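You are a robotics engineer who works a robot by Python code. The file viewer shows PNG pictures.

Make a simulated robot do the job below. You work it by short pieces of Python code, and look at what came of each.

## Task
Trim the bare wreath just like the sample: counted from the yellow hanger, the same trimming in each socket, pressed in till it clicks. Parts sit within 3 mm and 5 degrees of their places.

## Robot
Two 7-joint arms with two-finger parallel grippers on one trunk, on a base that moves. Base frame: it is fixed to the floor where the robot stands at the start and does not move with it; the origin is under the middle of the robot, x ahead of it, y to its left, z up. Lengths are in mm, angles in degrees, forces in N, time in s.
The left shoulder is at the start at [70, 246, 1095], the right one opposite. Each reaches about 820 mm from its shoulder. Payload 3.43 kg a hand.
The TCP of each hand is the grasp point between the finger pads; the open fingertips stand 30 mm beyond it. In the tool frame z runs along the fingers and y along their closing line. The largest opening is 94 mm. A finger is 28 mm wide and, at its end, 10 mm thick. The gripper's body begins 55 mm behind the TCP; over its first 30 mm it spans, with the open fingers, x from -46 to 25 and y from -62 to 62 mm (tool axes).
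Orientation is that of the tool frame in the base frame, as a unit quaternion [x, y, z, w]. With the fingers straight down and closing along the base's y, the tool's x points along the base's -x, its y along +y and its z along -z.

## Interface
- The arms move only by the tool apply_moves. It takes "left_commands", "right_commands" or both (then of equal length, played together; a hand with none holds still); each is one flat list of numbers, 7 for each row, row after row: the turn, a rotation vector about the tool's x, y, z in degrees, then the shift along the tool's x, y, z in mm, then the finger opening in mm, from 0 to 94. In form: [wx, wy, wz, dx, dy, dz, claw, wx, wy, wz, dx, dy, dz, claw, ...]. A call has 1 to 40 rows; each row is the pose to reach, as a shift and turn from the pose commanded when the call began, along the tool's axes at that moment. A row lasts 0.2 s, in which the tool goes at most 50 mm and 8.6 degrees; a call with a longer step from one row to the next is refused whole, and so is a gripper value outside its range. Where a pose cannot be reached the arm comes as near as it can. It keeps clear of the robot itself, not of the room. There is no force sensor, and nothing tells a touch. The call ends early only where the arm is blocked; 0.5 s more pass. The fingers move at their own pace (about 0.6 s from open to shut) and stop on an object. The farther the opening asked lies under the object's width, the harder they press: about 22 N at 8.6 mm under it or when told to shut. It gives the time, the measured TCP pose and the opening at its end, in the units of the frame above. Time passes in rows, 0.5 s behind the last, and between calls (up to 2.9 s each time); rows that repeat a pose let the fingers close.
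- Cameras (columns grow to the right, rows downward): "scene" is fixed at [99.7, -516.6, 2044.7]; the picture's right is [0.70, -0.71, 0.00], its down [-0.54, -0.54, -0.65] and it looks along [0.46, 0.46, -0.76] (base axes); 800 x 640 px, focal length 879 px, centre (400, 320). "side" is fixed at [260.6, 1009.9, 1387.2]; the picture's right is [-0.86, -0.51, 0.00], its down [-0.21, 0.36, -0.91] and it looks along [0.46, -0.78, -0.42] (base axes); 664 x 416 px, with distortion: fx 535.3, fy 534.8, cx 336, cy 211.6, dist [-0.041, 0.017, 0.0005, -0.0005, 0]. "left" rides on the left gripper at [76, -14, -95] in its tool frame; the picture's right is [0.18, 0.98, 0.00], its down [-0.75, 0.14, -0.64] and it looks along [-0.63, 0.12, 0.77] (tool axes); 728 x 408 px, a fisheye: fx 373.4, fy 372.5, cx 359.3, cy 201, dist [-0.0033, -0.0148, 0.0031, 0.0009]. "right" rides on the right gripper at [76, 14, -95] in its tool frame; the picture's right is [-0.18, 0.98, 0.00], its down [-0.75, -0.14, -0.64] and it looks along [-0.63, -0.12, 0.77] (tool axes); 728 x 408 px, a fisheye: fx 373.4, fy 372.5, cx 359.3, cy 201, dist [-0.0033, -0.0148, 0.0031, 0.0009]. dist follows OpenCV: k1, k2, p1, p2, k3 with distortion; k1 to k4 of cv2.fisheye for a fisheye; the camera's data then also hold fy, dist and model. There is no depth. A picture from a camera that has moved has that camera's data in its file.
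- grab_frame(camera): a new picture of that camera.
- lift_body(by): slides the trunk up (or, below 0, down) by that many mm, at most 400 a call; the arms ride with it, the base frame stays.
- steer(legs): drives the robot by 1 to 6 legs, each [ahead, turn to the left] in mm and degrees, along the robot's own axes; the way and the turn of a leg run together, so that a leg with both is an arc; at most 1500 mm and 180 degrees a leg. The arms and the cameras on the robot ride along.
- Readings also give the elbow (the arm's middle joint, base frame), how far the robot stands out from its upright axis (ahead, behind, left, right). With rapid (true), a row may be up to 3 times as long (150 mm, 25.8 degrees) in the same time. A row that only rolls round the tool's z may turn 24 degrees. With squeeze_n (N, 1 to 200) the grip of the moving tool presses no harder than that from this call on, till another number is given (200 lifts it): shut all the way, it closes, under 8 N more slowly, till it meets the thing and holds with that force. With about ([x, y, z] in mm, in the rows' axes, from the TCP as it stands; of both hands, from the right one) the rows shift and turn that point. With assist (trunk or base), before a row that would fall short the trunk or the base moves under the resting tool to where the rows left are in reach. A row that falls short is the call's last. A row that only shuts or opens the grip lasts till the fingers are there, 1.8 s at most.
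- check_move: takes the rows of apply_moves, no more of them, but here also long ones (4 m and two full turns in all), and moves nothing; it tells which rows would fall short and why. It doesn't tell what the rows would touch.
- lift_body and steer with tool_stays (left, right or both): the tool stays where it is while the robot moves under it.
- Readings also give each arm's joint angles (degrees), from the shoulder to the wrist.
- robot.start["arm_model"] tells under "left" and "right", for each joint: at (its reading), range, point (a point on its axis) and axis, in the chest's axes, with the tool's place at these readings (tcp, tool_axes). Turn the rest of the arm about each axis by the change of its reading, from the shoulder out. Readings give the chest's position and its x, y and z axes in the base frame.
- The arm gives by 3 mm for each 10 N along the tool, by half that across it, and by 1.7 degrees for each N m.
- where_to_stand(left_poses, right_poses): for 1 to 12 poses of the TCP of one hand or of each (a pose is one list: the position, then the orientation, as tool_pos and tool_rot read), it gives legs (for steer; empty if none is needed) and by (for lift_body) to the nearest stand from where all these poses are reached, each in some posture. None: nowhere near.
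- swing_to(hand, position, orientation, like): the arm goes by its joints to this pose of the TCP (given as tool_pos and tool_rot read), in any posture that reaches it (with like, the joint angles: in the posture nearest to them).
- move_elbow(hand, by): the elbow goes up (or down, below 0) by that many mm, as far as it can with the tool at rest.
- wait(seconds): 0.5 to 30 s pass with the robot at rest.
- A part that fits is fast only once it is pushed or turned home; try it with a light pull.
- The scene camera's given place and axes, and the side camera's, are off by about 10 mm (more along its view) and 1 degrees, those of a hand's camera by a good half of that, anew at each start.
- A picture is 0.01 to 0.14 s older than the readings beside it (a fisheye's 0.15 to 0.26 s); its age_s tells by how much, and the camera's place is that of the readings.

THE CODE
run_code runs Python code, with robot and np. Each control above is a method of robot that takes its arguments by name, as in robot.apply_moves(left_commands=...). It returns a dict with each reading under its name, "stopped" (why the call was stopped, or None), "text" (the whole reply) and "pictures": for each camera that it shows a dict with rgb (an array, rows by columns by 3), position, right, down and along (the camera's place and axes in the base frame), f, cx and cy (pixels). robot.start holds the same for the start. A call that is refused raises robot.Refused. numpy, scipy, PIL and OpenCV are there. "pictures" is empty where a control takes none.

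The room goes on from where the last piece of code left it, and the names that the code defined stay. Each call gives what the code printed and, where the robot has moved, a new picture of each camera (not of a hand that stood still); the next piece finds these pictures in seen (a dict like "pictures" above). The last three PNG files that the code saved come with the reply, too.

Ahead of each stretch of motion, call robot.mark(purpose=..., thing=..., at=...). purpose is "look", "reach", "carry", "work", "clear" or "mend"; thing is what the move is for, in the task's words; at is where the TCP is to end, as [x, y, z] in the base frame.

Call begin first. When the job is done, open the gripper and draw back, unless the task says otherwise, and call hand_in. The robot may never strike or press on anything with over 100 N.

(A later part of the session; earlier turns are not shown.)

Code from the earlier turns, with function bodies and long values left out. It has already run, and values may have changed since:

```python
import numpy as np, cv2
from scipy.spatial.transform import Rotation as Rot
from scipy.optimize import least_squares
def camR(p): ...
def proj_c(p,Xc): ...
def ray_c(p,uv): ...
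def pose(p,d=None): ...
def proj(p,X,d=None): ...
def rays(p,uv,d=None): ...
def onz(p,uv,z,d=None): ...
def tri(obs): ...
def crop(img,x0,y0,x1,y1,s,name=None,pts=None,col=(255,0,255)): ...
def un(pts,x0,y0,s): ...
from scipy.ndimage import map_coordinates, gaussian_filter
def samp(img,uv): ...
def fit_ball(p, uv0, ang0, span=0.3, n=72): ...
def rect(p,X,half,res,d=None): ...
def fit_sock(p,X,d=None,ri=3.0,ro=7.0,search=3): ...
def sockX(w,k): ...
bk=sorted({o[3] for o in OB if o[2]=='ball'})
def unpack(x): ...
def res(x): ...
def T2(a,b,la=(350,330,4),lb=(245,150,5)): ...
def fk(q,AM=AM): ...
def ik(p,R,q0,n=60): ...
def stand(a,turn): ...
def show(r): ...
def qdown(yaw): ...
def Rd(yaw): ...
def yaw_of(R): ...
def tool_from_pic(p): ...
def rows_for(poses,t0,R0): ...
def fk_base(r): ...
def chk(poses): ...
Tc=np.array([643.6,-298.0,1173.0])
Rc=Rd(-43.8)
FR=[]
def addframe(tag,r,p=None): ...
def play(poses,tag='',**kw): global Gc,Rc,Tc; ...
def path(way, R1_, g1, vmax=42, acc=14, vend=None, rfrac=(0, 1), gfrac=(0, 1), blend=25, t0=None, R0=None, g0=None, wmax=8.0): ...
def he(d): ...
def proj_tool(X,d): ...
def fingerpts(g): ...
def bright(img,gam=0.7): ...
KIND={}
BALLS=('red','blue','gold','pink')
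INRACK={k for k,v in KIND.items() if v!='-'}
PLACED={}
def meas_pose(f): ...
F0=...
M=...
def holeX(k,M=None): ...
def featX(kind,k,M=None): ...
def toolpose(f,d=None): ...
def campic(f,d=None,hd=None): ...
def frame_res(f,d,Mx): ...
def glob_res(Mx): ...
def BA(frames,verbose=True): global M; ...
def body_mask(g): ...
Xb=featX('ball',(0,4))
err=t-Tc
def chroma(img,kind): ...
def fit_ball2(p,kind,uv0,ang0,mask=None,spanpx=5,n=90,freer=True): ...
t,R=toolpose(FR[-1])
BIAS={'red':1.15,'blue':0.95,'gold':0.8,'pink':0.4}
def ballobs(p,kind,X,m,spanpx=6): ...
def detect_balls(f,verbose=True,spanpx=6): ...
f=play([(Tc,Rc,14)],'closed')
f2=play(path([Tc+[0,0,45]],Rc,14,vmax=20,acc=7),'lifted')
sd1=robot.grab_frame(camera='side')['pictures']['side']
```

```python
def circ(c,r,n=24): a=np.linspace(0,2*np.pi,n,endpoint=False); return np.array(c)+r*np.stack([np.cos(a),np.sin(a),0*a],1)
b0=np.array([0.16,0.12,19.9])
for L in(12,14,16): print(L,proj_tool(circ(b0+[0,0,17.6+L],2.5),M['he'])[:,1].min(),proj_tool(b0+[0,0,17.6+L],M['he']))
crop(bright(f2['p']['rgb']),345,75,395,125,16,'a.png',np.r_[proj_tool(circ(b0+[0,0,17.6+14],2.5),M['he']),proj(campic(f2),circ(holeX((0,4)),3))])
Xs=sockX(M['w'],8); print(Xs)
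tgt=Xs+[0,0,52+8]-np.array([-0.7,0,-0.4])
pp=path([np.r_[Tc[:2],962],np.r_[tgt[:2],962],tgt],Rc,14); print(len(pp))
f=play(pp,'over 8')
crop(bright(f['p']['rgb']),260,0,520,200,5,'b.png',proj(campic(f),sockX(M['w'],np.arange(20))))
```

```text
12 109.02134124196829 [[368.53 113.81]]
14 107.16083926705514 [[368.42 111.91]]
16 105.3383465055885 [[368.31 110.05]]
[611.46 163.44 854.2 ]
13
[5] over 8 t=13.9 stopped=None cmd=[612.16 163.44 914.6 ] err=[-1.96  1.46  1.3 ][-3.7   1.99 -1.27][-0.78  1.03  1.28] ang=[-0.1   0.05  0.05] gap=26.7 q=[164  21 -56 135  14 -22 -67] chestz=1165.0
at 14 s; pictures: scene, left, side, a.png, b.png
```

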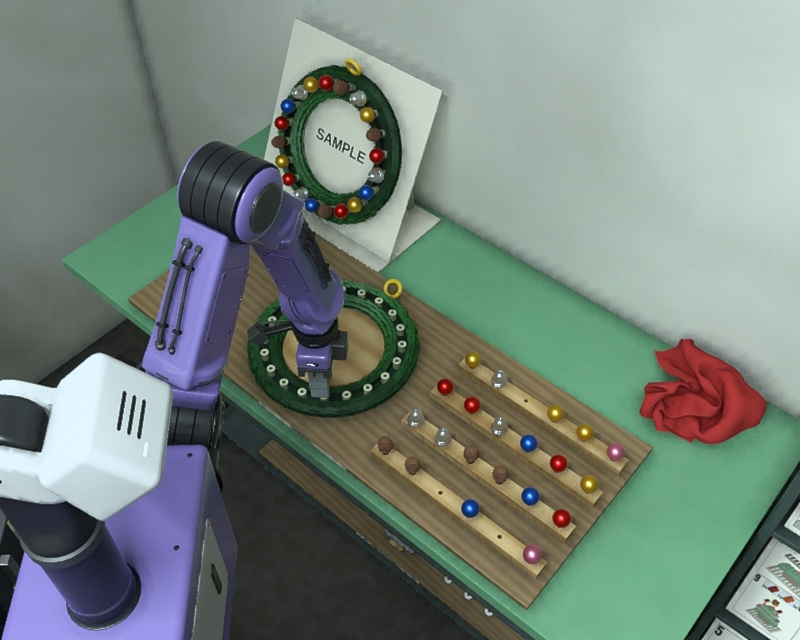

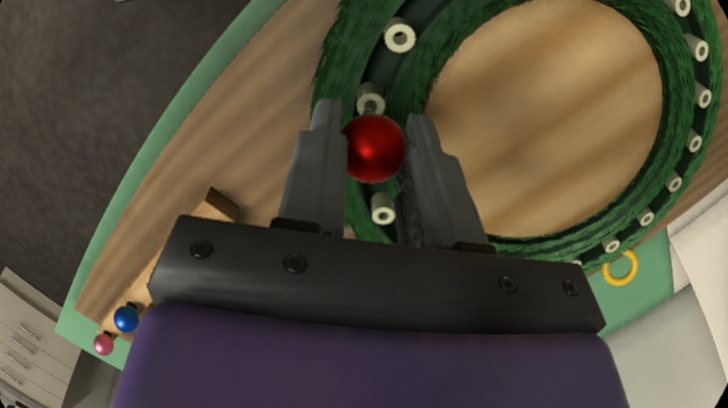

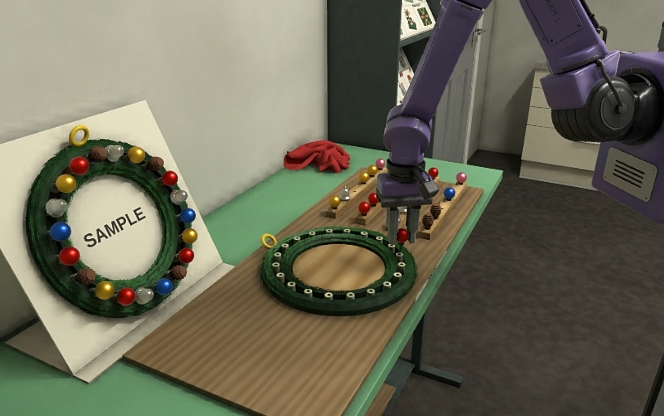

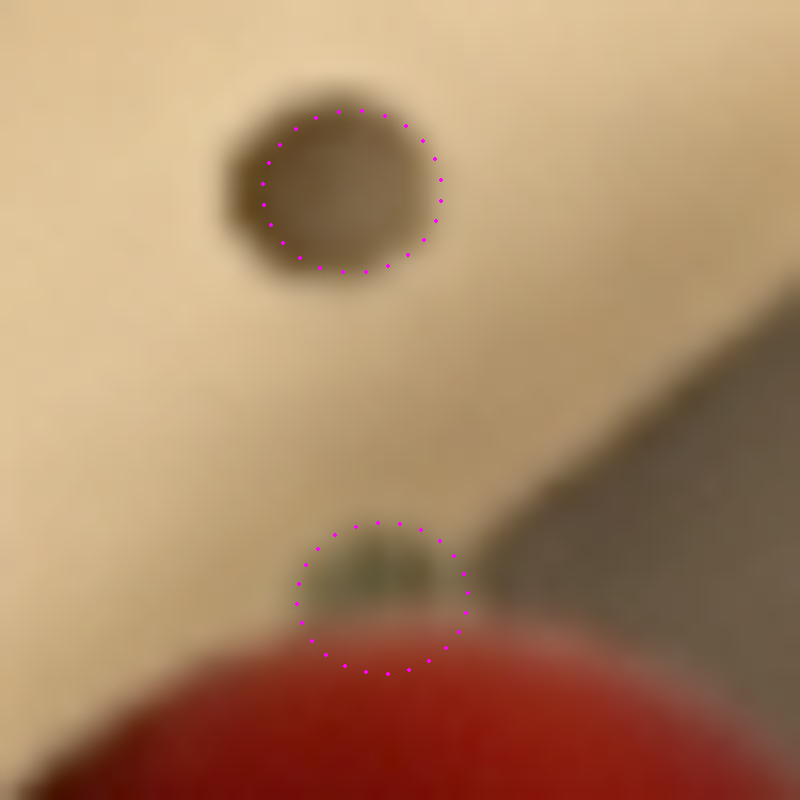

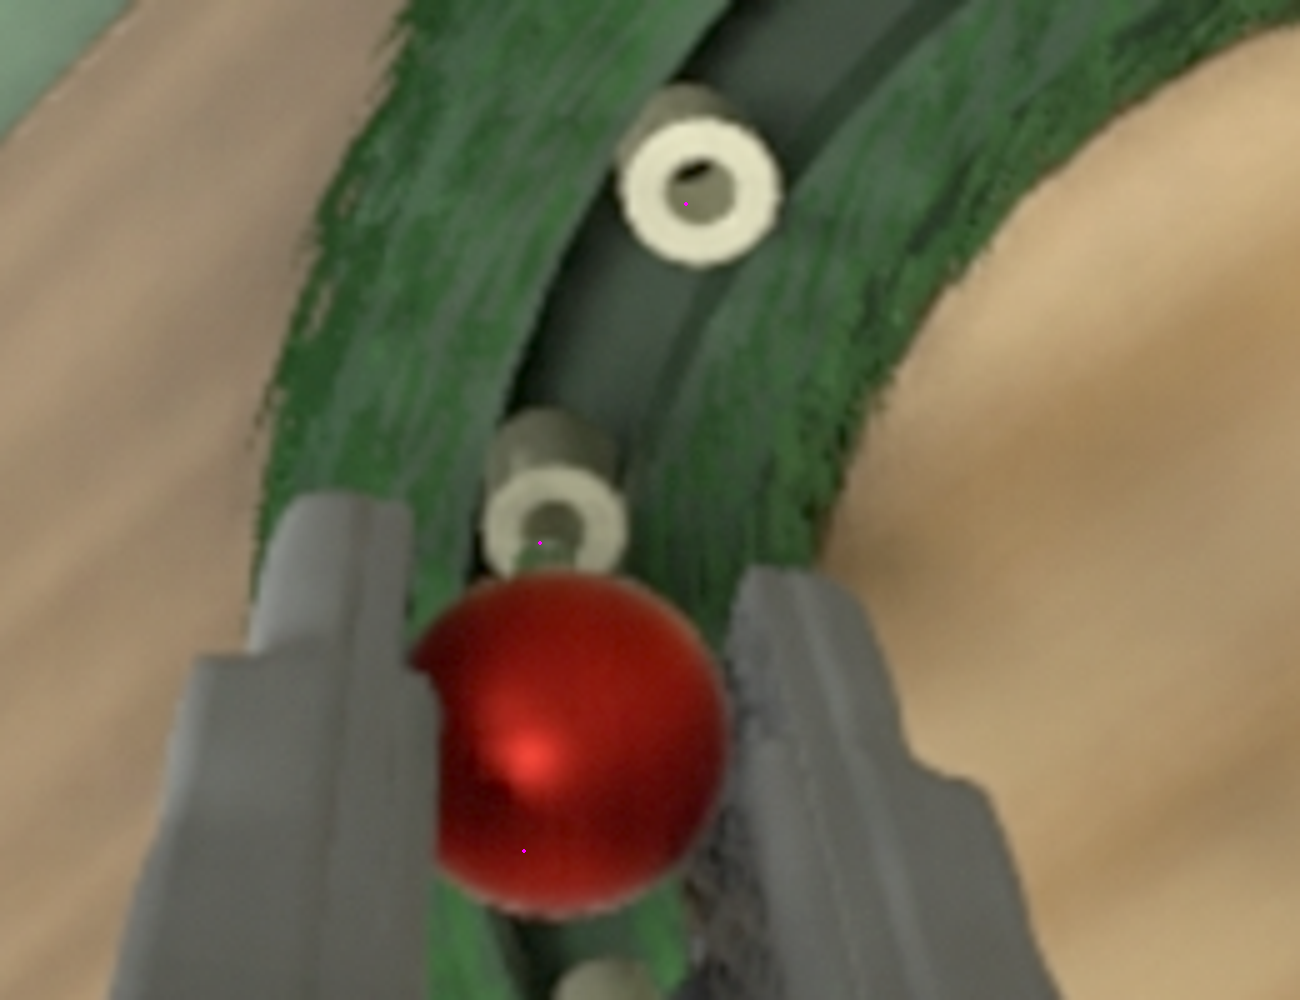

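```python
def fit_rings(p,X,radii,signs,mask=None,span=1.5,n=72,iters=3):
    # concentric circles in the horizontal plane through X; sign +1: brighter outward
    Gy=p['rgb'].astype(float).mean(2); c=np.array(X,float); rad=np.array(radii,float)
    mmpp=np.linalg.norm(c-p['position'])/373
    ph=np.linspace(0,2*np.pi,n,endpoint=False); U=np.stack([np.cos(ph),np.sin(ph),0*ph],1)
    for it in range(iters):
        sp=span if it==0 else max(0.9,1.8*mmpp); E=[];W=[];K=[];OK=[]
        for m_,(r0,sg_) in enumerate(zip(rad,signs)):
            rr=r0+np.linspace(-sp,sp,31); uv=proj(p,(c+rr[None,:,None]*U[:,None,:]).reshape(-1,3))
            I=map_coordinates(Gy,[uv[:,1],uv[:,0]],order=1,mode='nearest').reshape(n,31); ok=np.ones(n,bool)
            if mask is not None: ok=map_coordinates(mask,[uv[:,1],uv[:,0]],order=0,mode='constant',cval=1).reshape(n,31)[:,8:23].max(1)==0
            I=gaussian_filter(I,(0,0.5*mmpp/(rr[1]-rr[0])),mode='nearest'); G=sg_*np.gradient(I,axis=1)
            k=G[:,1:-1].argmax(1)+1; ii=np.arange(n); a,b,cc=G[ii,k-1],G[ii,k],G[ii,k+1]
            r=rr[k]+np.clip(0.5*(a-cc)/np.minimum(a-2*b+cc,-1e-6),-1,1)*(rr[1]-rr[0])
            if ok.sum()<3: w_=np.zeros(n)
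            else: w_=np.sqrt(np.clip(b/max(np.percentile(b[ok],50),1e-3),0,1))*ok
            E.append(c+r[:,None]*U); W.append(w_); K.append(np.full(n,m_)); OK.append(ok)
        E=np.concatenate(E)[:,:2]; W=np.concatenate(W); K=np.concatenate(K); OK=np.concatenate(OK)
        if OK.mean()<0.3: return None
        def fn(x): return np.r_[(np.linalg.norm(E-x[:2],axis=1)-x[2:][K])*W/mmpp,(x[2:]-radii)/mmpp*1.0]
        s=least_squares(fn,np.r_[c[:2],rad],loss='cauchy',f_scale=0.3); c[:2]=s.x[:2]; rad=s.x[2:]
    return c,rad,OK.mean(),np.mean(abs(fn(s.x)[:len(E)][OK])<0.5)
PROF={'ball':[(17.6,13.5)],'cone':[(10,9),(18,12.5),(25,13),(31,10)],'bell':[(6,15),(16,13),(24,12),(32,6)]}
def shape(kind): return 'ball' if kind in BALLS else kind
def occl_mask(f,p,skip=None):
    m=body_mask(f['r']['left_finger_gap'])
    def blob(base,kind,up):
        for h,r in PROF[shape(kind)]:
            X=base+up*h; Xc=(X-p['position'])@camR(p); d=np.linalg.norm(Xc); c=Xc/d
            if c[2]<0.2: continue
            e1=np.cross(c,[0,1,0.]); e1/=np.linalg.norm(e1); e2=np.cross(c,e1); a=np.arcsin((r+0.4)/d); ph=np.linspace(0,6.283,32)
            uv=proj_c(p,np.cos(a)*c+np.sin(a)*(np.cos(ph)[:,None]*e1+np.sin(ph)[:,None]*e2)); cv2.fillConvexPoly(m,cv2.convexHull(uv.round().astype(np.int32)),1)
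    for k in f.setdefault('inrack',set(INRACK)):
        if k!=skip: blob(holeX(k),KIND[k],np.array([0,0,1.]))
    for k,kind in f.setdefault('placed',dict(PLACED)).items():
        if k!=skip: blob(sockX(M['w'],k),kind,np.array([0,0,1.]))
    if f.get('held'):
        t,R=toolpose(f); kind,base=f['held']; blob(t+R@base,kind,-R[:,2])
        P=np.r_[circ(base+[0,0,14.5],3),circ(base,3)]; cv2.fillConvexPoly(m,cv2.convexHull(proj_tool(P,M['he']).round().astype(np.int32)),1)
    return m
RI,RO,RH=3.2,7.1,3.3
def detect(f,verbose=False,coarse=True):
    p=campic(f); m=occl_mask(f,p); out=detect_balls(f,verbose)
    for k in range(20):
        if k in f['placed']: continue
        X=featX('sock',k); uv=proj(p,X)[0]
        if not(0<=uv[0]<727 and 0<=uv[1]<407) or m[int(uv[1]),int(uv[0])] and np.linalg.norm(X-p['position'])>190: continue
        o=fit_rings(p,X,[RI,RO],[1,-1],m,span=2.2 if coarse else 1.2)
        if o is None: continue
        ok=o[2]>0.5 and o[3]>0.7 and abs(o[1][1]-RO)<0.5
        if verbose: print('  sock',k,(o[0]-X)[:2],o[1],round(o[2],2),round(o[3],2),ok)
        if ok: out.append(('sock',k,proj(p,o[0])[0],None))
    for k in KIND:
        if k in f['inrack']: continue
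        X=holeX(k); uv=proj(p,X)[0]
        if not(0<=uv[0]<727 and 0<=uv[1]<407) or m[int(uv[1]),int(uv[0])] or np.linalg.norm(X-p['position'])>420: continue
        o=fit_rings(p,X,[RH],[1],m,span=2.5 if coarse else 1.3)
        if o is None: continue
        ok=o[2]>0.8 and o[3]>0.75 and abs(o[1][0]-RH)<0.5
        if verbose: print('  hole',k,(o[0]-X)[:2],o[1],round(o[2],2),round(o[3],2),ok)
        if ok: out.append(('hole',k,proj(p,o[0])[0],None))
    f['ob']=out
def resect(f):
    s=least_squares(lambda d:frame_res(f,d,M),f.get('d',np.zeros(6)),loss='soft_l1',f_scale=1.5); f['d']=s.x
    n=len(f['ob']); return n,(np.sqrt(np.mean(s.fun[:2*n]**2))*0.15 if n else 0),np.sqrt(np.diag(np.linalg.inv(s.jac.T@s.jac)))
def locate(f,verbose=False):
    detect(f); resect(f); detect(f,verbose,False); return resect(f)
base0=b0+[0,0,17.6]
for f in FR[3:]: f['held']=('red',base0)
for f in FR: 
    if f['tag']!='closed': print(f['tag'],locate(f,f is FR[-1]))
locate(F0) if False else None
F0['inrack']=set(FR[0]['inrack']); locate(F0)
BAF=[F0,FR[0],FR[1],FR[2],FR[4],FR[5]]
BA(BAF)
t,R=toolpose(FR[-1]); print('socket in tool',R.T@(sockX(M['w'],8)-t),'tilt',np.degrees(Rot.from_matrix(R@Rc.T).as_rotvec()))
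t,R=toolpose(FR[2]); print('ball in tool at pick',R.T@(featX('ball',(0,4))-t))
t,R=toolpose(FR[4]); print('hole in tool lifted',R.T@(featX('hole',(0,4))-t))
```

```text
after steer (8, np.float64(0.07977832165249775), array([0.37, 0.33, 0.45, 0.06, 0.07, 0.04]))
hover1 (9, np.float64(0.1164789770190089), array([0.09, 0.11, 0.19, 0.04, 0.05, 0.02]))
at ball (5, np.float64(0.12042148684654272), array([0.09, 0.06, 0.16, 0.07, 0.05, 0.03]))
lifted (6, np.float64(0.28744057430351916), array([0.11, 0.1 , 0.3 , 0.06, 0.06, 0.03]))
  ball (0, 3) blue [-0.54  0.31] 13.74 0.63 0.93 False
  ball (0, 5) pink [-0.59  0.01] 13.46 1.0 0.74 True
  sock 0 [-0.12  0.23] [3.15 7.15] 1.0 0.95 True
  sock 6 [-0.17  0.08] [3.08 7.06] 1.0 0.98 True
  sock 8 [-0.02 -0.04] [3.25 7.  ] 0.68 1.0 True
  sock 9 [ 0.11 -0.05] [3.26 6.97] 1.0 1.0 True
  sock 14 [ 0.08 -0.14] [3.16 7.02] 0.69 1.0 True
  sock 15 [ 0.01 -0.06] [3.23 7.08] 1.0 0.99 True
  sock 16 [0.03 0.04] [3.15 7.16] 1.0 0.98 True
  sock 17 [0.04 0.09] [3.16 7.15] 1.0 0.98 True
  sock 18 [0.   0.16] [3.01 7.17] 1.0 0.97 True
  sock 19 [-0.03  0.05] [3.14 7.25] 1.0 0.97 True
over 8 (11, np.float64(0.17224985840132231), array([0.08, 0.08, 0.13, 0.03, 0.05, 0.02]))
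he [-5.66  6.24 -9.04 -0.17  0.42  0.01] +- [0.24 0.55 1.52 0.06 0.08 0.08]
w [703.87 241.49 853.19 120.01   3.9 ] +- [0.93 0.79 1.56 0.22 0.09]
grid [611.1   19.9    3.87  74.94  56.04] +- [0.75 0.6  0.1  0.15 0.11]
z [863.14 845.03  13.67] +- [1.54 1.56 0.04]
tip [13.19 30.02  0.67] +- [0.21 0.69 0.35]
tipres [-0.49 -0.24 -0.75 -0.61  0.34 -0.56  0.49  0.56  0.53  0.16 -0.32  0.76] off max 0.4315434287171937
  start 27 rms 0.09 d [-0.86 -0.17 -0.21  0.06 -0.08 -0.02] tool-cmd 
  after steer 8 rms 0.08 d [-0.47 -0.17  0.77  0.02 -0.04 -0.  ] tool-cmd [-0.61 -0.11  0.63]
  hover1 9 rms 0.07 d [ 0.27 -0.22  0.26  0.02  0.01 -0.01] tool-cmd [-0.97  0.28 -0.25]
  at ball 5 rms 0.04 d [-0.25  0.74 -0.32 -0.02  0.09 -0.03] tool-cmd [-0.86  0.14 -0.32]
  lifted 6 rms 0.17 d [ 0.76  0.25 -2.13 -0.   -0.01  0.03] tool-cmd [ 0.4   0.24 -2.99]
  over 8 11 rms 0.12 d [-0.09 -0.46  0.5   0.01 -0.04  0.01] tool-cmd [-2.51  1.12  0.76]
socket in tool [-1.37  1.72 62.18] tilt [-0.1   0.04 -0.02]
ball in tool at pick [ 0.13  0.15 19.94]
hole in tool lifted [ 0.96 -0.95 80.38]
at 14 s; pictures: none, as the robot has not moved
```

```python
print(FR[-1]['p']['age_s'],seen['left']['age_s'])
fa=FR[-1]
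for p in (seen['left'],None,None):
    g=addframe('over 8 again',fa['r'],p); g['held']=fa['held']; print(locate(g),g['p']['position'],g['p']['age_s'])
    t,R=toolpose(g); print('socket in tool',R.T@(sockX(M['w'],8)-t),t-Tc)
    FR.pop()
print(open('now.json').read()[:600])
```

```text
0.208 0.208
(10, np.float64(0.091735416349208), array([0.08, 0.09, 0.16, 0.04, 0.04, 0.02])) [ 549.2  214.9 1008.4] 0.208
socket in tool [-1.49  1.76 62.39] [-2.6   1.26  0.98]
(11, np.float64(0.12308286476984819), array([0.07, 0.07, 0.12, 0.02, 0.04, 0.02])) [ 549.2  214.9 1008.4] 0.208
socket in tool [-1.37  1.72 62.18] [-2.51  1.13  0.76]
(11, np.float64(0.12431486210654097), array([0.07, 0.07, 0.12, 0.02, 0.04, 0.02])) [ 549.2  214.9 1008.4] 0.208
socket in tool [-1.36  1.71 62.18] [-2.5   1.12  0.76]
{"scene": "pics/025_scene", "right": "pics/025_right", "left": "pics/025_left", "side": "pics/025_side"}
at 14 s; pictures: none, as the robot has not moved
```

```python
r=robot.wait(seconds=0.5); show(r)
g=addframe('over 8 settled',r); g['held']=fa['held']; print(locate(g),g['p']['position'],g['p']['age_s'])
t,R=toolpose(g); print('socket in tool',R.T@(sockX(M['w'],8)-t),t-Tc)
```

```text
{'t': 14.4, 'stopped': None, 'left_tool_pos': [610.3, 164.5, 915.9], 'left_tool_rot': [0.422, 0.906, -0.001, 0.0], 'left_finger_gap': 26.7, 'left_joint angles': [163.6, 20.7, -56.3, 134.7, 14.0, -22.6, -67.2], 'robot x, y, heading': [107.6, -43.7, -43.8], 'chest position': [109.4, -43.4, 1165.0]}
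(11, np.float64(0.12627425861090252), array([0.07, 0.07, 0.12, 0.02, 0.04, 0.02])) [ 549.3  214.6 1008.5] 0.22
socket in tool [-0.91  1.78 61.56] [-2.27  0.75  0.15]
at 14 s; pictures: scene, side
```

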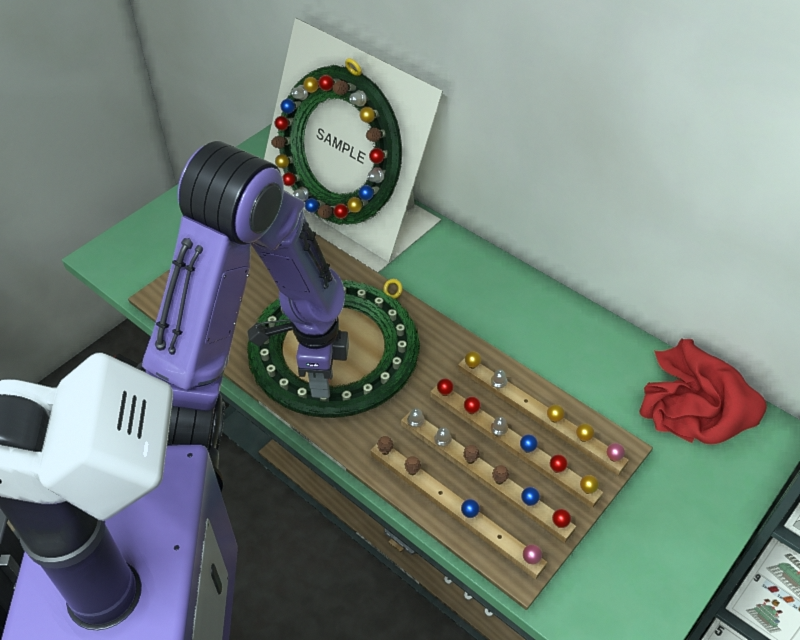

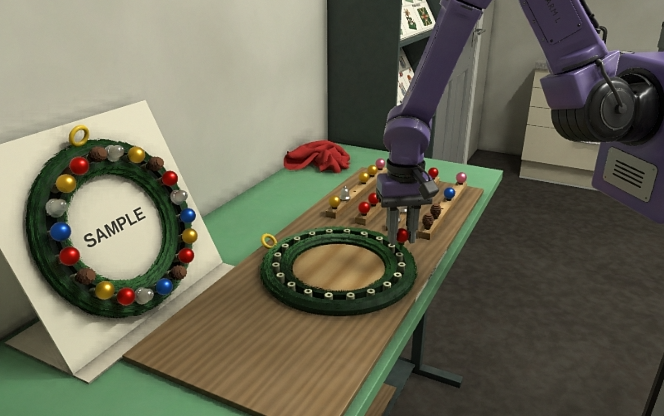

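```python
fc=FR[3]; fc['held']=None; fc['inrack']=set(FR[2]['inrack']); print(locate(fc,True))
for f in (FR[1],FR[2],FR[4],FR[5]): f['loose']=2.5
BAF=[F0,FR[0],FR[1],FR[2],FR[3],FR[4],FR[6]]; BA(BAF)
t,R=toolpose(fc); print('rack ball in tool when closed',R.T@(featX('ball',(0,4))-t))
def toolpic(f):
    Rh,th=he(M['he']); p=dict(f['p']); p.update(position=th,right=Rh[:,0],down=Rh[:,1],along=Rh[:,2]); return p
def held_ball(f,kind,z=20.):
    p=toolpic(f); X=np.array([0,0,z]); m=np.zeros((408,728),np.uint8); m[:,:352]=1
    d=np.linalg.norm(X-p['position'])
    u2,a,cov,inl=fit_ball2(p,kind,proj(p,X)[0],np.arcsin(M['z'][2]/d)-BIAS[kind]/373,m,6); a+=BIAS[kind]/373
    t,v=rays(p,u2); return onz(p,u2,z)[0],t+v[0]*M['z'][2]/np.sin(a),u2,inl
for i in(2,3,4,5,6): print(FR[i]['tag'],*held_ball(FR[i],'red'))
g=FR[6]; t,R=toolpose(g); print('socket in tool',R.T@(sockX(M['w'],8)-t),t-Tc)
bb=held_ball(g,'red')[0]
crop(bright(g['p']['rgb']),345,80,395,130,20,'a.png',np.r_[proj_tool(circ(bb+[0,0,18+13.5],2.5),M['he']),proj(campic(g),circ(sockX(M['w'],8),3.2))])
sd1=robot.grab_frame(camera='side')['pictures']['side']
Xb=t+R@bb
crop(bright(sd1['rgb']),380,215,430,275,18,'b.png',proj(sd1,[Xb,Xb-[0,0,18],Xb-[0,0,32],sockX(M['w'],8)],M['side']))
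```

```text
ball (0, 3) blue [-0.02  0.02] 13.65 1.0 1.0 True
  ball (0, 4) red [0.4  0.37] 13.54 0.56 0.92 False
  ball (2, 3) blue [-0.03 -0.06] 13.7 0.82 0.97 True
  ball (3, 3) gold [0.07 0.05] 13.75 0.87 0.86 True
  hole (3, 2) [0.05 0.  ] [3.38] 1.0 0.93 True
(4, np.float64(0.04161901258403401), array([0.14, 0.06, 0.3 , 0.07, 0.07, 0.02]))
he [-5.72  6.19 -9.03 -0.19  0.45 -0.02] +- [0.26 0.56 1.52 0.07 0.08 0.08]
w [703.83 241.5  853.38 120.02   3.94] +- [0.93 0.8  1.55 0.23 0.09]
grid [611.26  19.86   3.9   74.94  56.04] +- [0.77 0.63 0.1  0.15 0.11]
z [863.27 845.16  13.67] +- [1.54 1.56 0.04]
tip [13.18 30.03  0.68] +- [0.21 0.69 0.35]
tipres [-0.49 -0.3  -0.75 -0.55  0.32 -0.56  0.5   0.53  0.54  0.2  -0.33  0.74] off max 0.3987759081787477
  start 27 rms 0.09 d [-0.88 -0.3  -0.    0.05 -0.06 -0.02] tool-cmd 
  after steer 8 rms 0.08 d [-0.3  -0.17  0.84  0.02 -0.05  0.  ] tool-cmd [-0.44 -0.11  0.7 ]
  hover1 9 rms 0.07 d [ 0.58 -0.31  0.41  0.04  0.04 -0.  ] tool-cmd [-0.67  0.19 -0.1 ]
  at ball 5 rms 0.03 d [ 0.02  0.69 -0.13 -0.01  0.13 -0.03] tool-cmd [-0.59  0.08 -0.13]
  closed 4 rms 0.04 d [ 0.09  0.7  -0.31 -0.01  0.08 -0.02] tool-cmd [-0.5  -0.04 -0.46]
  lifted 6 rms 0.17 d [ 1.09  0.16 -2.22  0.02 -0.03  0.04] tool-cmd [ 0.73  0.15 -3.07]
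  over 8 settled 11 rms 0.13 d [ 0.05 -0.48 -0.05  0.   -0.05  0.02] tool-cmd [-2.27  0.69  0.33]
rack ball in tool when closed [ 0.27  0.16 19.67]
at ball [ 0.13  0.19 20.  ] [-0.46  0.34 20.98] [370.63 147.19] 1.0
closed [-0.06  0.6  20.  ] [-0.3   0.67 20.39] [371.56 147.76] 0.9365079365079365
lifted [-0.09  0.39 20.  ] [-0.42  0.48 20.55] [371.02 147.72] 1.0
over 8 [-0.15  0.33 20.  ] [-0.26  0.36 20.18] [370.84 147.84] 0.8870967741935484
over 8 settled [-0.18  0.38 20.  ] [-0.36  0.43 20.28] [370.95 147.92] 0.8387096774193549
socket in tool [-0.93  1.78 61.55] [-2.27  0.69  0.33]
at 14 s; pictures: a.png, b.png
```

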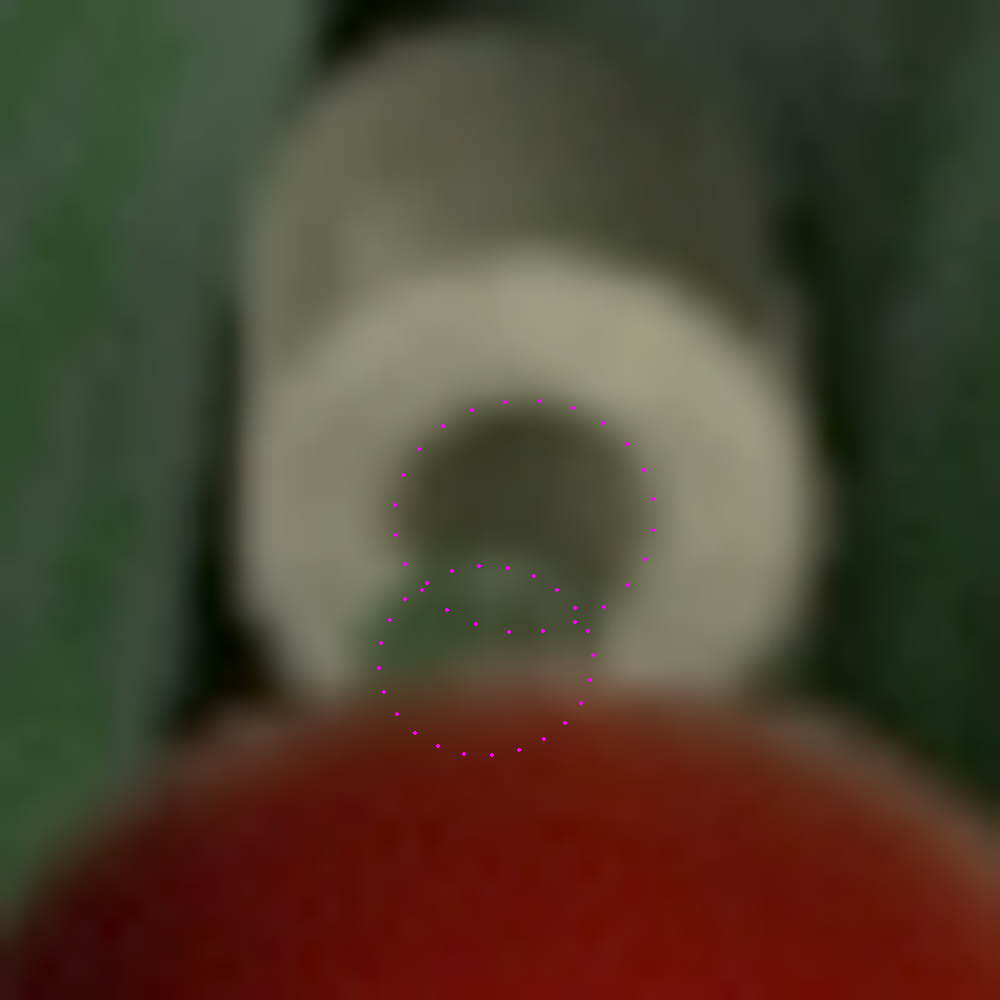

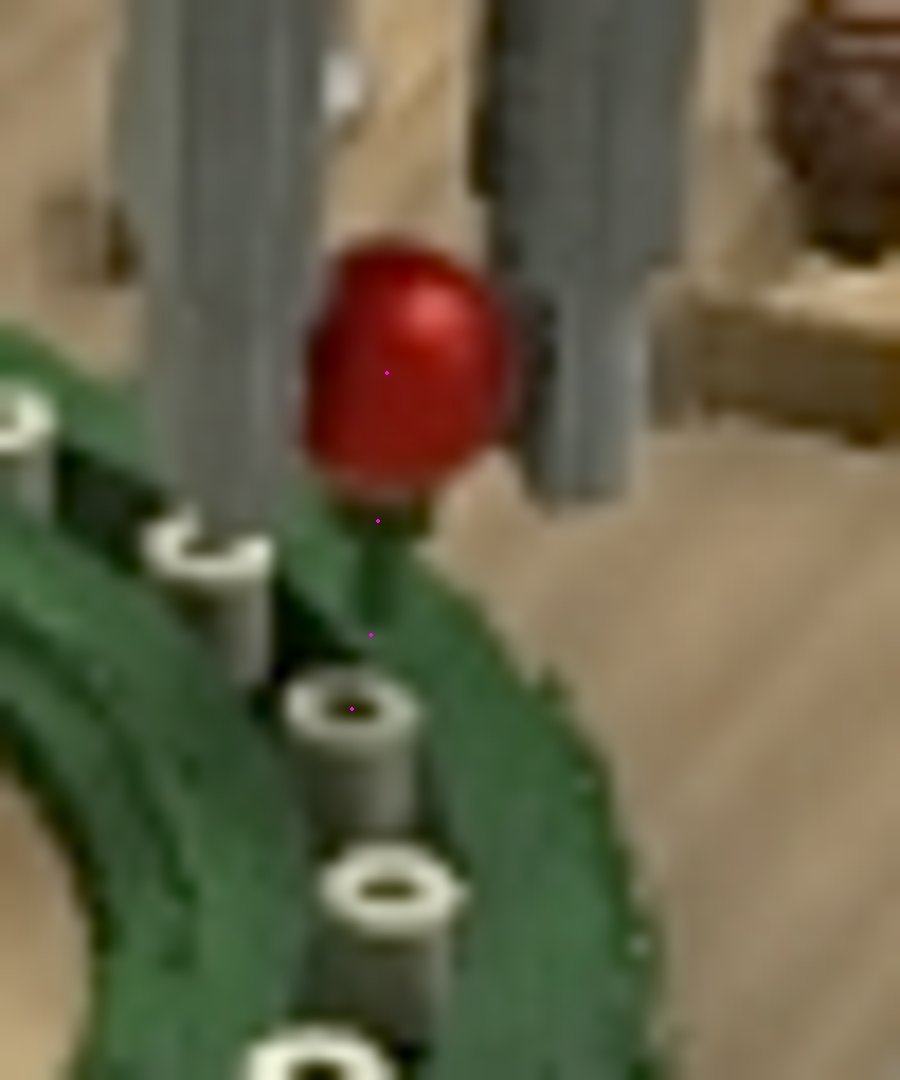

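```python
def status(f,k,kind):
    n,rms,sg=locate(f); t,R=toolpose(f); s_=R.T@(sockX(M['w'],k)-t)
    msg=f"   n={n} rms={rms:.2f} sg={sg[:3]} socket in tool {s_} tool-cmd {t-f['Tc']} tilt {np.degrees(Rot.from_matrix(R@f['Rc'].T).as_rotvec())}"
    if kind in BALLS:
        hb=held_ball(f,kind); msg+=f" ball uv {hb[2]} {hb[0]} {hb[1]}"
    print(msg); return s_
robot.mark(purpose='work',thing='red ball into socket 8',at=list((sockX(M['w'],8)+[0,0,38]).round(1)))
d=Rc@np.array([-1.0,1.7,0]); T1=Tc+d
f=play([(Tc+d*0.8+[0,0,-3],Rc,14),(T1+[0,0,-6.5],Rc,14),(T1+[0,0,-9],Rc,14),(T1+[0,0,-12],Rc,14),(T1+[0,0,-14.5],Rc,14),(T1+[0,0,-15],Rc,14)],'enter 8')
f['held']=('red',base0); status(f,8,'red')
crop(bright(f['p']['rgb']),320,70,430,190,8,'a.png')
sd1=robot.grab_frame(camera='side')['pictures']['side']; crop(bright(sd1['rgb']),380,215,430,275,16,'b.png')
```

```text
[7] enter 8 t=15.9 stopped=None cmd=[614.11 163.77 899.6 ] err=[-0.31 -0.17 -0.4 ][-1.6  -0.43 -0.65][ 0.01 -0.67  0.55] ang=[-0.06  0.15  0.05] gap=26.7 q=[161  24 -55 134  13 -20 -68] chestz=1164.9
   n=10 rms=0.16 sg=[0.07 0.06 0.11] socket in tool [ 1.21 -0.25 47.27] tool-cmd [-1.25 -0.03  1.04] tilt [-0.06  0.11  0.02] ball uv [370.85 147.92] [-0.19  0.34 20.  ] [-0.26  0.36 20.11]
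at 16 s; pictures: scene, left, side, a.png, b.png
```

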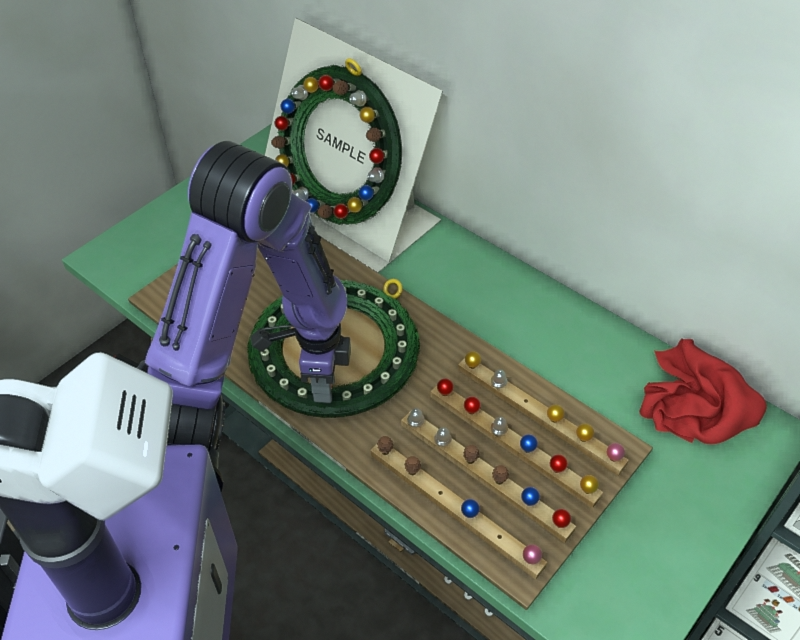

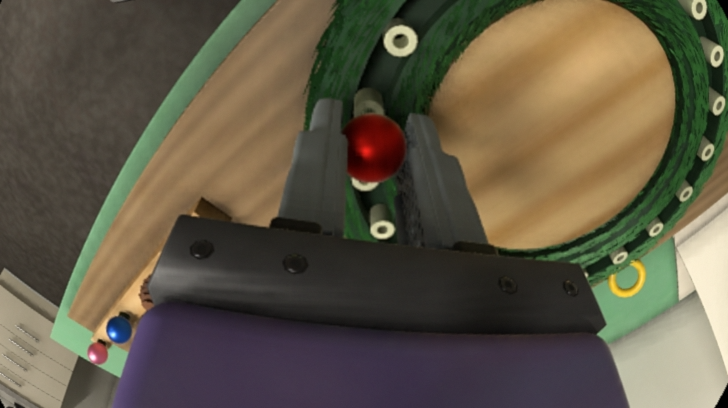

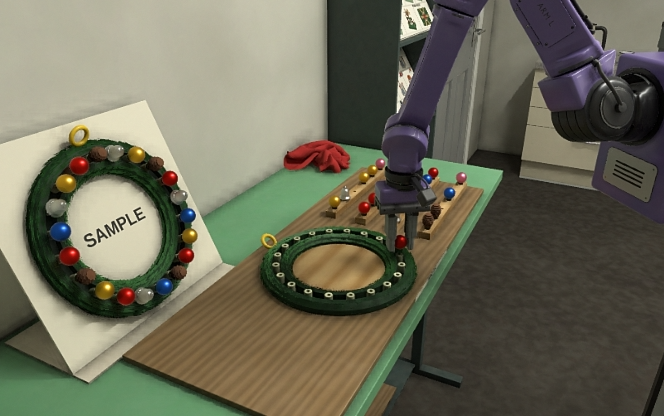

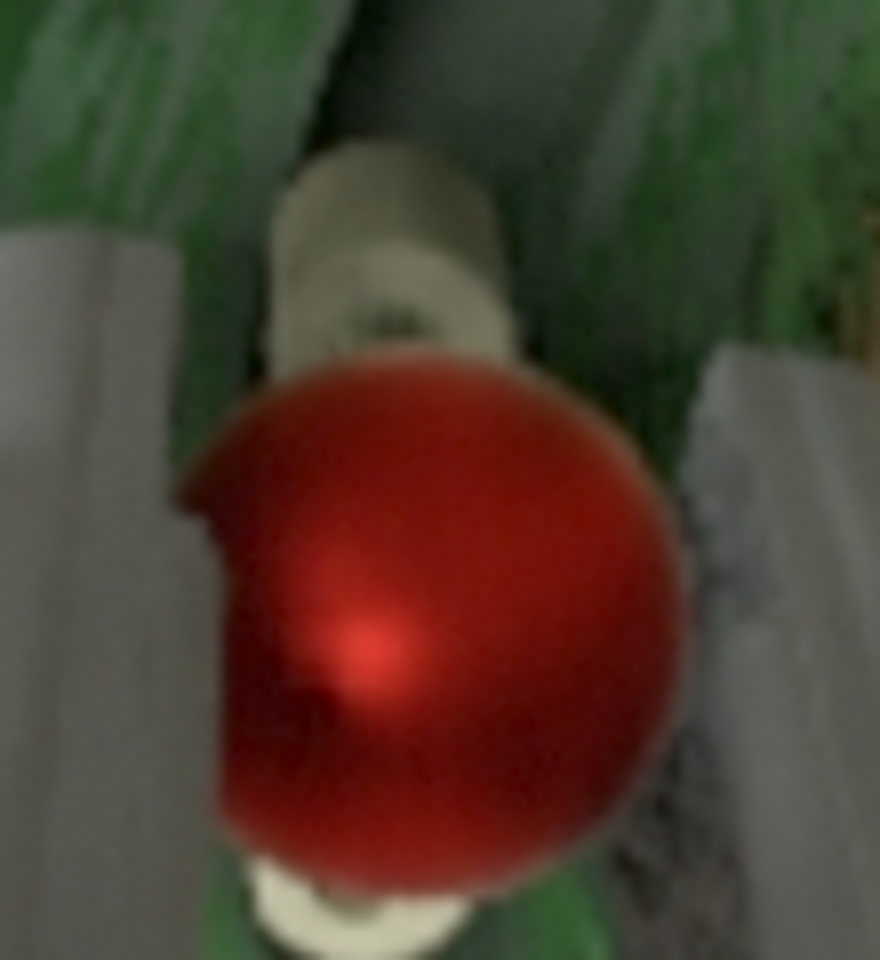

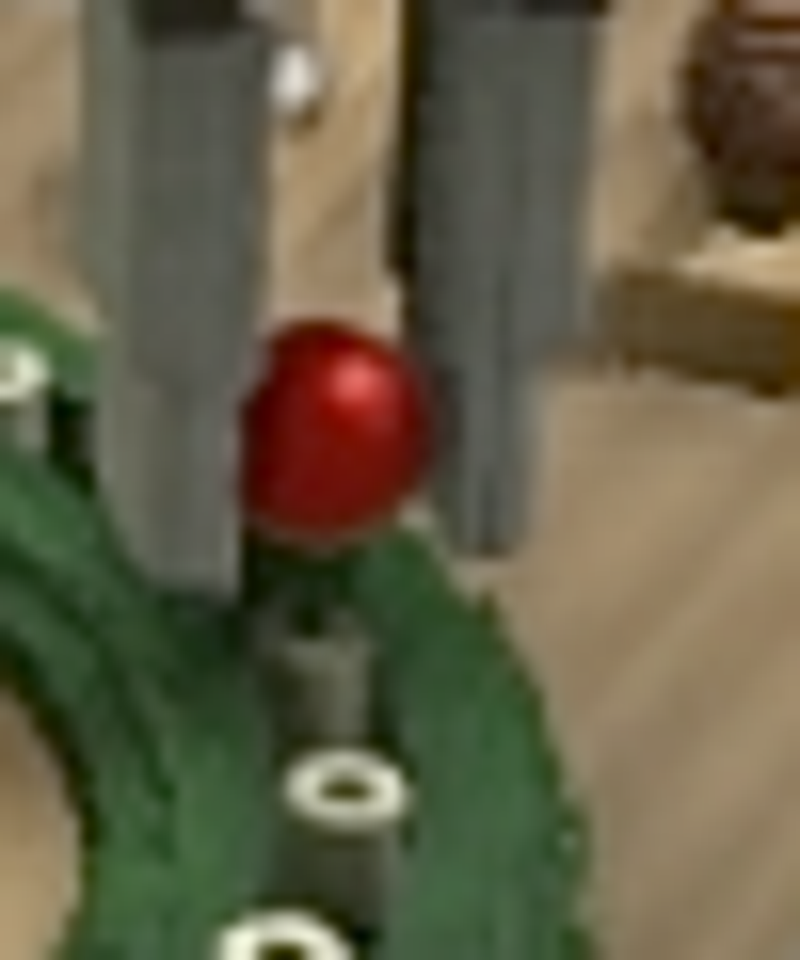

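```python
d=Rc@np.array([0.9,-0.3,0]); T1=Tc+d
f=play([(Tc+d*0.7+[0,0,-2],Rc,14),(T1+[0,0,-5],Rc,14),(T1+[0,0,-8],Rc,14),(T1+[0,0,-10],Rc,14),(T1+[0,0,-10.5],Rc,14),(T1+[0,0,-10.5],Rc,14)],'seat 8')
f['held']=('red',base0); status(f,8,'red')
crop(bright(f['p']['rgb']),320,70,430,190,8,'a.png')
sd1=robot.grab_frame(camera='side')['pictures']['side']; crop(bright(sd1['rgb']),380,215,430,275,16,'b.png')
```

```text
[8] seat 8 t=17.2 stopped=None cmd=[613.3  164.27 889.1 ] err=[-0.3  -1.17  2.  ][-1.18 -0.88  1.35][ 0.02 -1.79  1.83] ang=[ 0.06 -0.15 -0.05] gap=26.7 q=[160  26 -54 133  13 -18 -68] chestz=1164.2
   n=7 rms=0.31 sg=[0.14 0.11 0.21] socket in tool [ 0.79 -0.09 37.07] tool-cmd [-1.07 -0.33  1.35] tilt [-0.06 -0.23 -0.13] ball uv [370.77 147.87] [-0.18  0.31 20.  ] [-0.28  0.34 20.18]
at 17 s; pictures: scene, left, side, a.png, b.png
```

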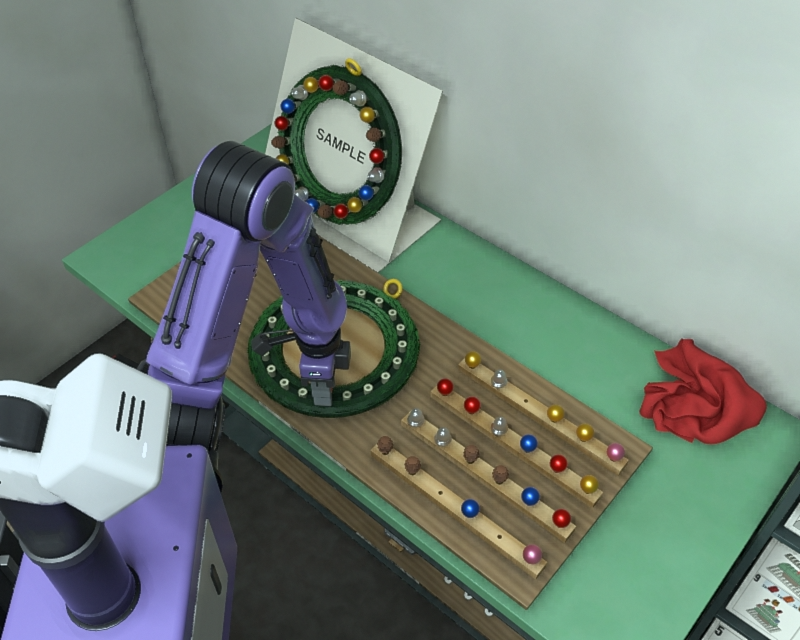

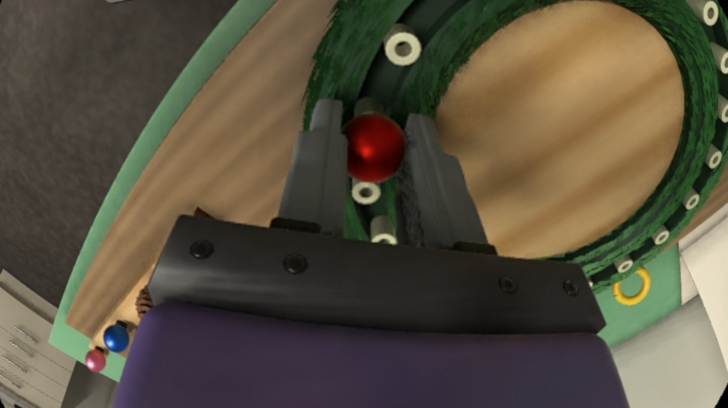

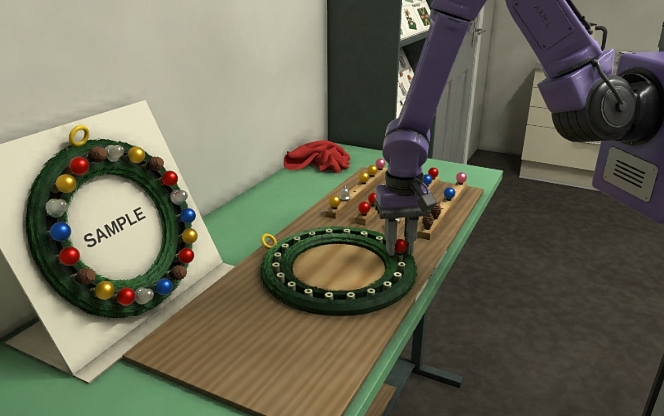

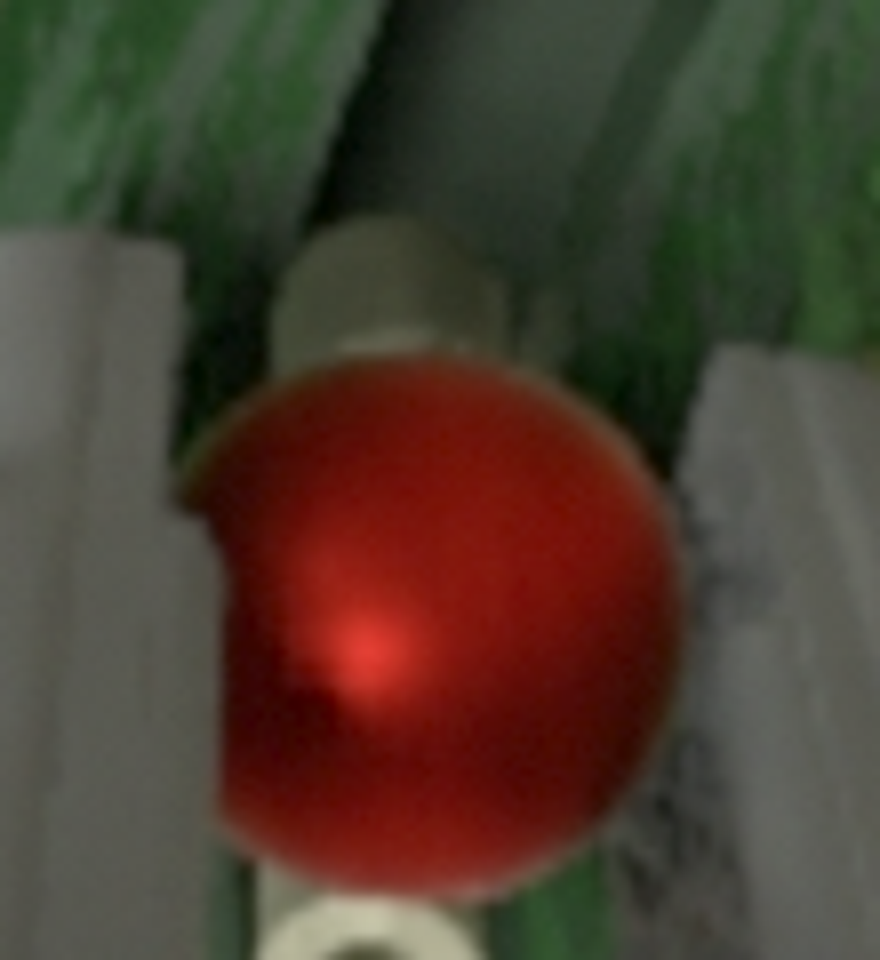

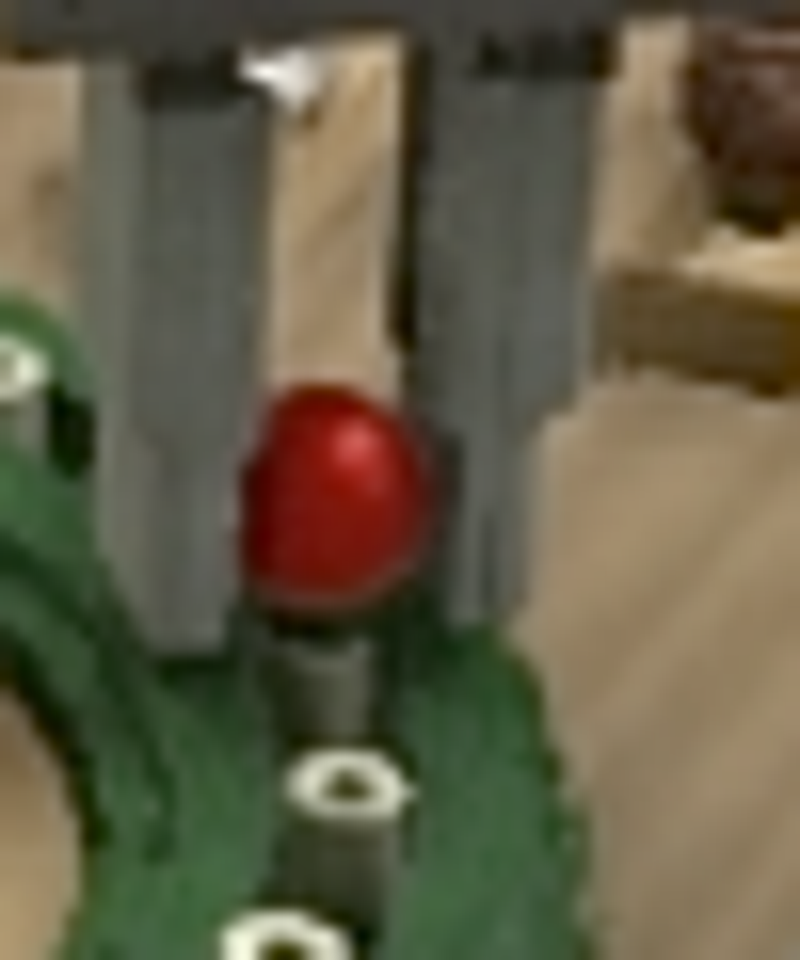

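```python
def resid(f):
    p=campic(f)
    for o in f['ob']: print('    ',o[0],o[1],o[2]-proj(p,featX(o[0],o[1]))[0],end=';')
    print()
resid(FR[7]); resid(FR[8])
f=play([(Tc+[0,0,-1.5],Rc,14),(Tc+[0,0,-3],Rc,14),(Tc+[0,0,-4],Rc,14),(Tc+[0,0,-4],Rc,14)],'press 8')
f['held']=('red',base0); status(f,8,'red'); resid(f)
crop(bright(f['p']['rgb']),320,70,430,190,8,'a.png')
sd1=robot.grab_frame(camera='side')['pictures']['side']; crop(bright(sd1['rgb']),380,215,430,275,16,'b.png')
```

```text
ball (0, 3) [-0.07 -0.03];     ball (0, 5) [-0.14 -0.08];     sock 0 [ 0.18 -0.09];     sock 6 [-0.05 -0.07];     sock 9 [0.01 0.63];     sock 15 [-0.13  0.05];     sock 16 [-0.04  0.  ];     sock 17 [ 0.06 -0.03];     sock 18 [ 0.17 -0.11];     sock 19 [0.02 0.01];
     ball (0, 3) [-0.67 -0.5 ];     sock 0 [0.09 0.04];     sock 7 [0.09 0.06];     sock 9 [-0.07  0.78];     sock 17 [-0.06 -0.09];     sock 18 [ 0.06 -0.07];     sock 19 [ 0.14 -0.11];
[9] press 8 t=18.1 stopped=None cmd=[613.3  164.27 885.1 ] err=[-0.3  -1.17  6.  ][-1.15 -0.94  5.34][-0.38 -1.17  6.35] ang=[ 0.16 -0.2  -0.16] gap=26.7 q=[160  26 -54 133  13 -18 -68] chestz=1164.9
   n=8 rms=0.36 sg=[0.1  0.08 0.21] socket in tool [ 1.   -0.15 36.94] tool-cmd [-0.97 -0.48  5.22] tilt [ 0.   -0.36 -0.1 ] ball uv [370.74 147.86] [-0.17  0.29 20.  ] [-0.39  0.35 20.37]
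     ball (0, 3) [-0.17 -0.32];     ball (0, 5) [-0.43 -0.14];     sock 0 [ 0.16 -0.03];     sock 7 [0.22 0.28];     sock 9 [-0.12  1.19];     sock 17 [-0.1  -0.16];     sock 18 [ 0.06 -0.17];     sock 19 [ 0.16 -0.04];
at 18 s; pictures: scene, side, a.png, b.png
```

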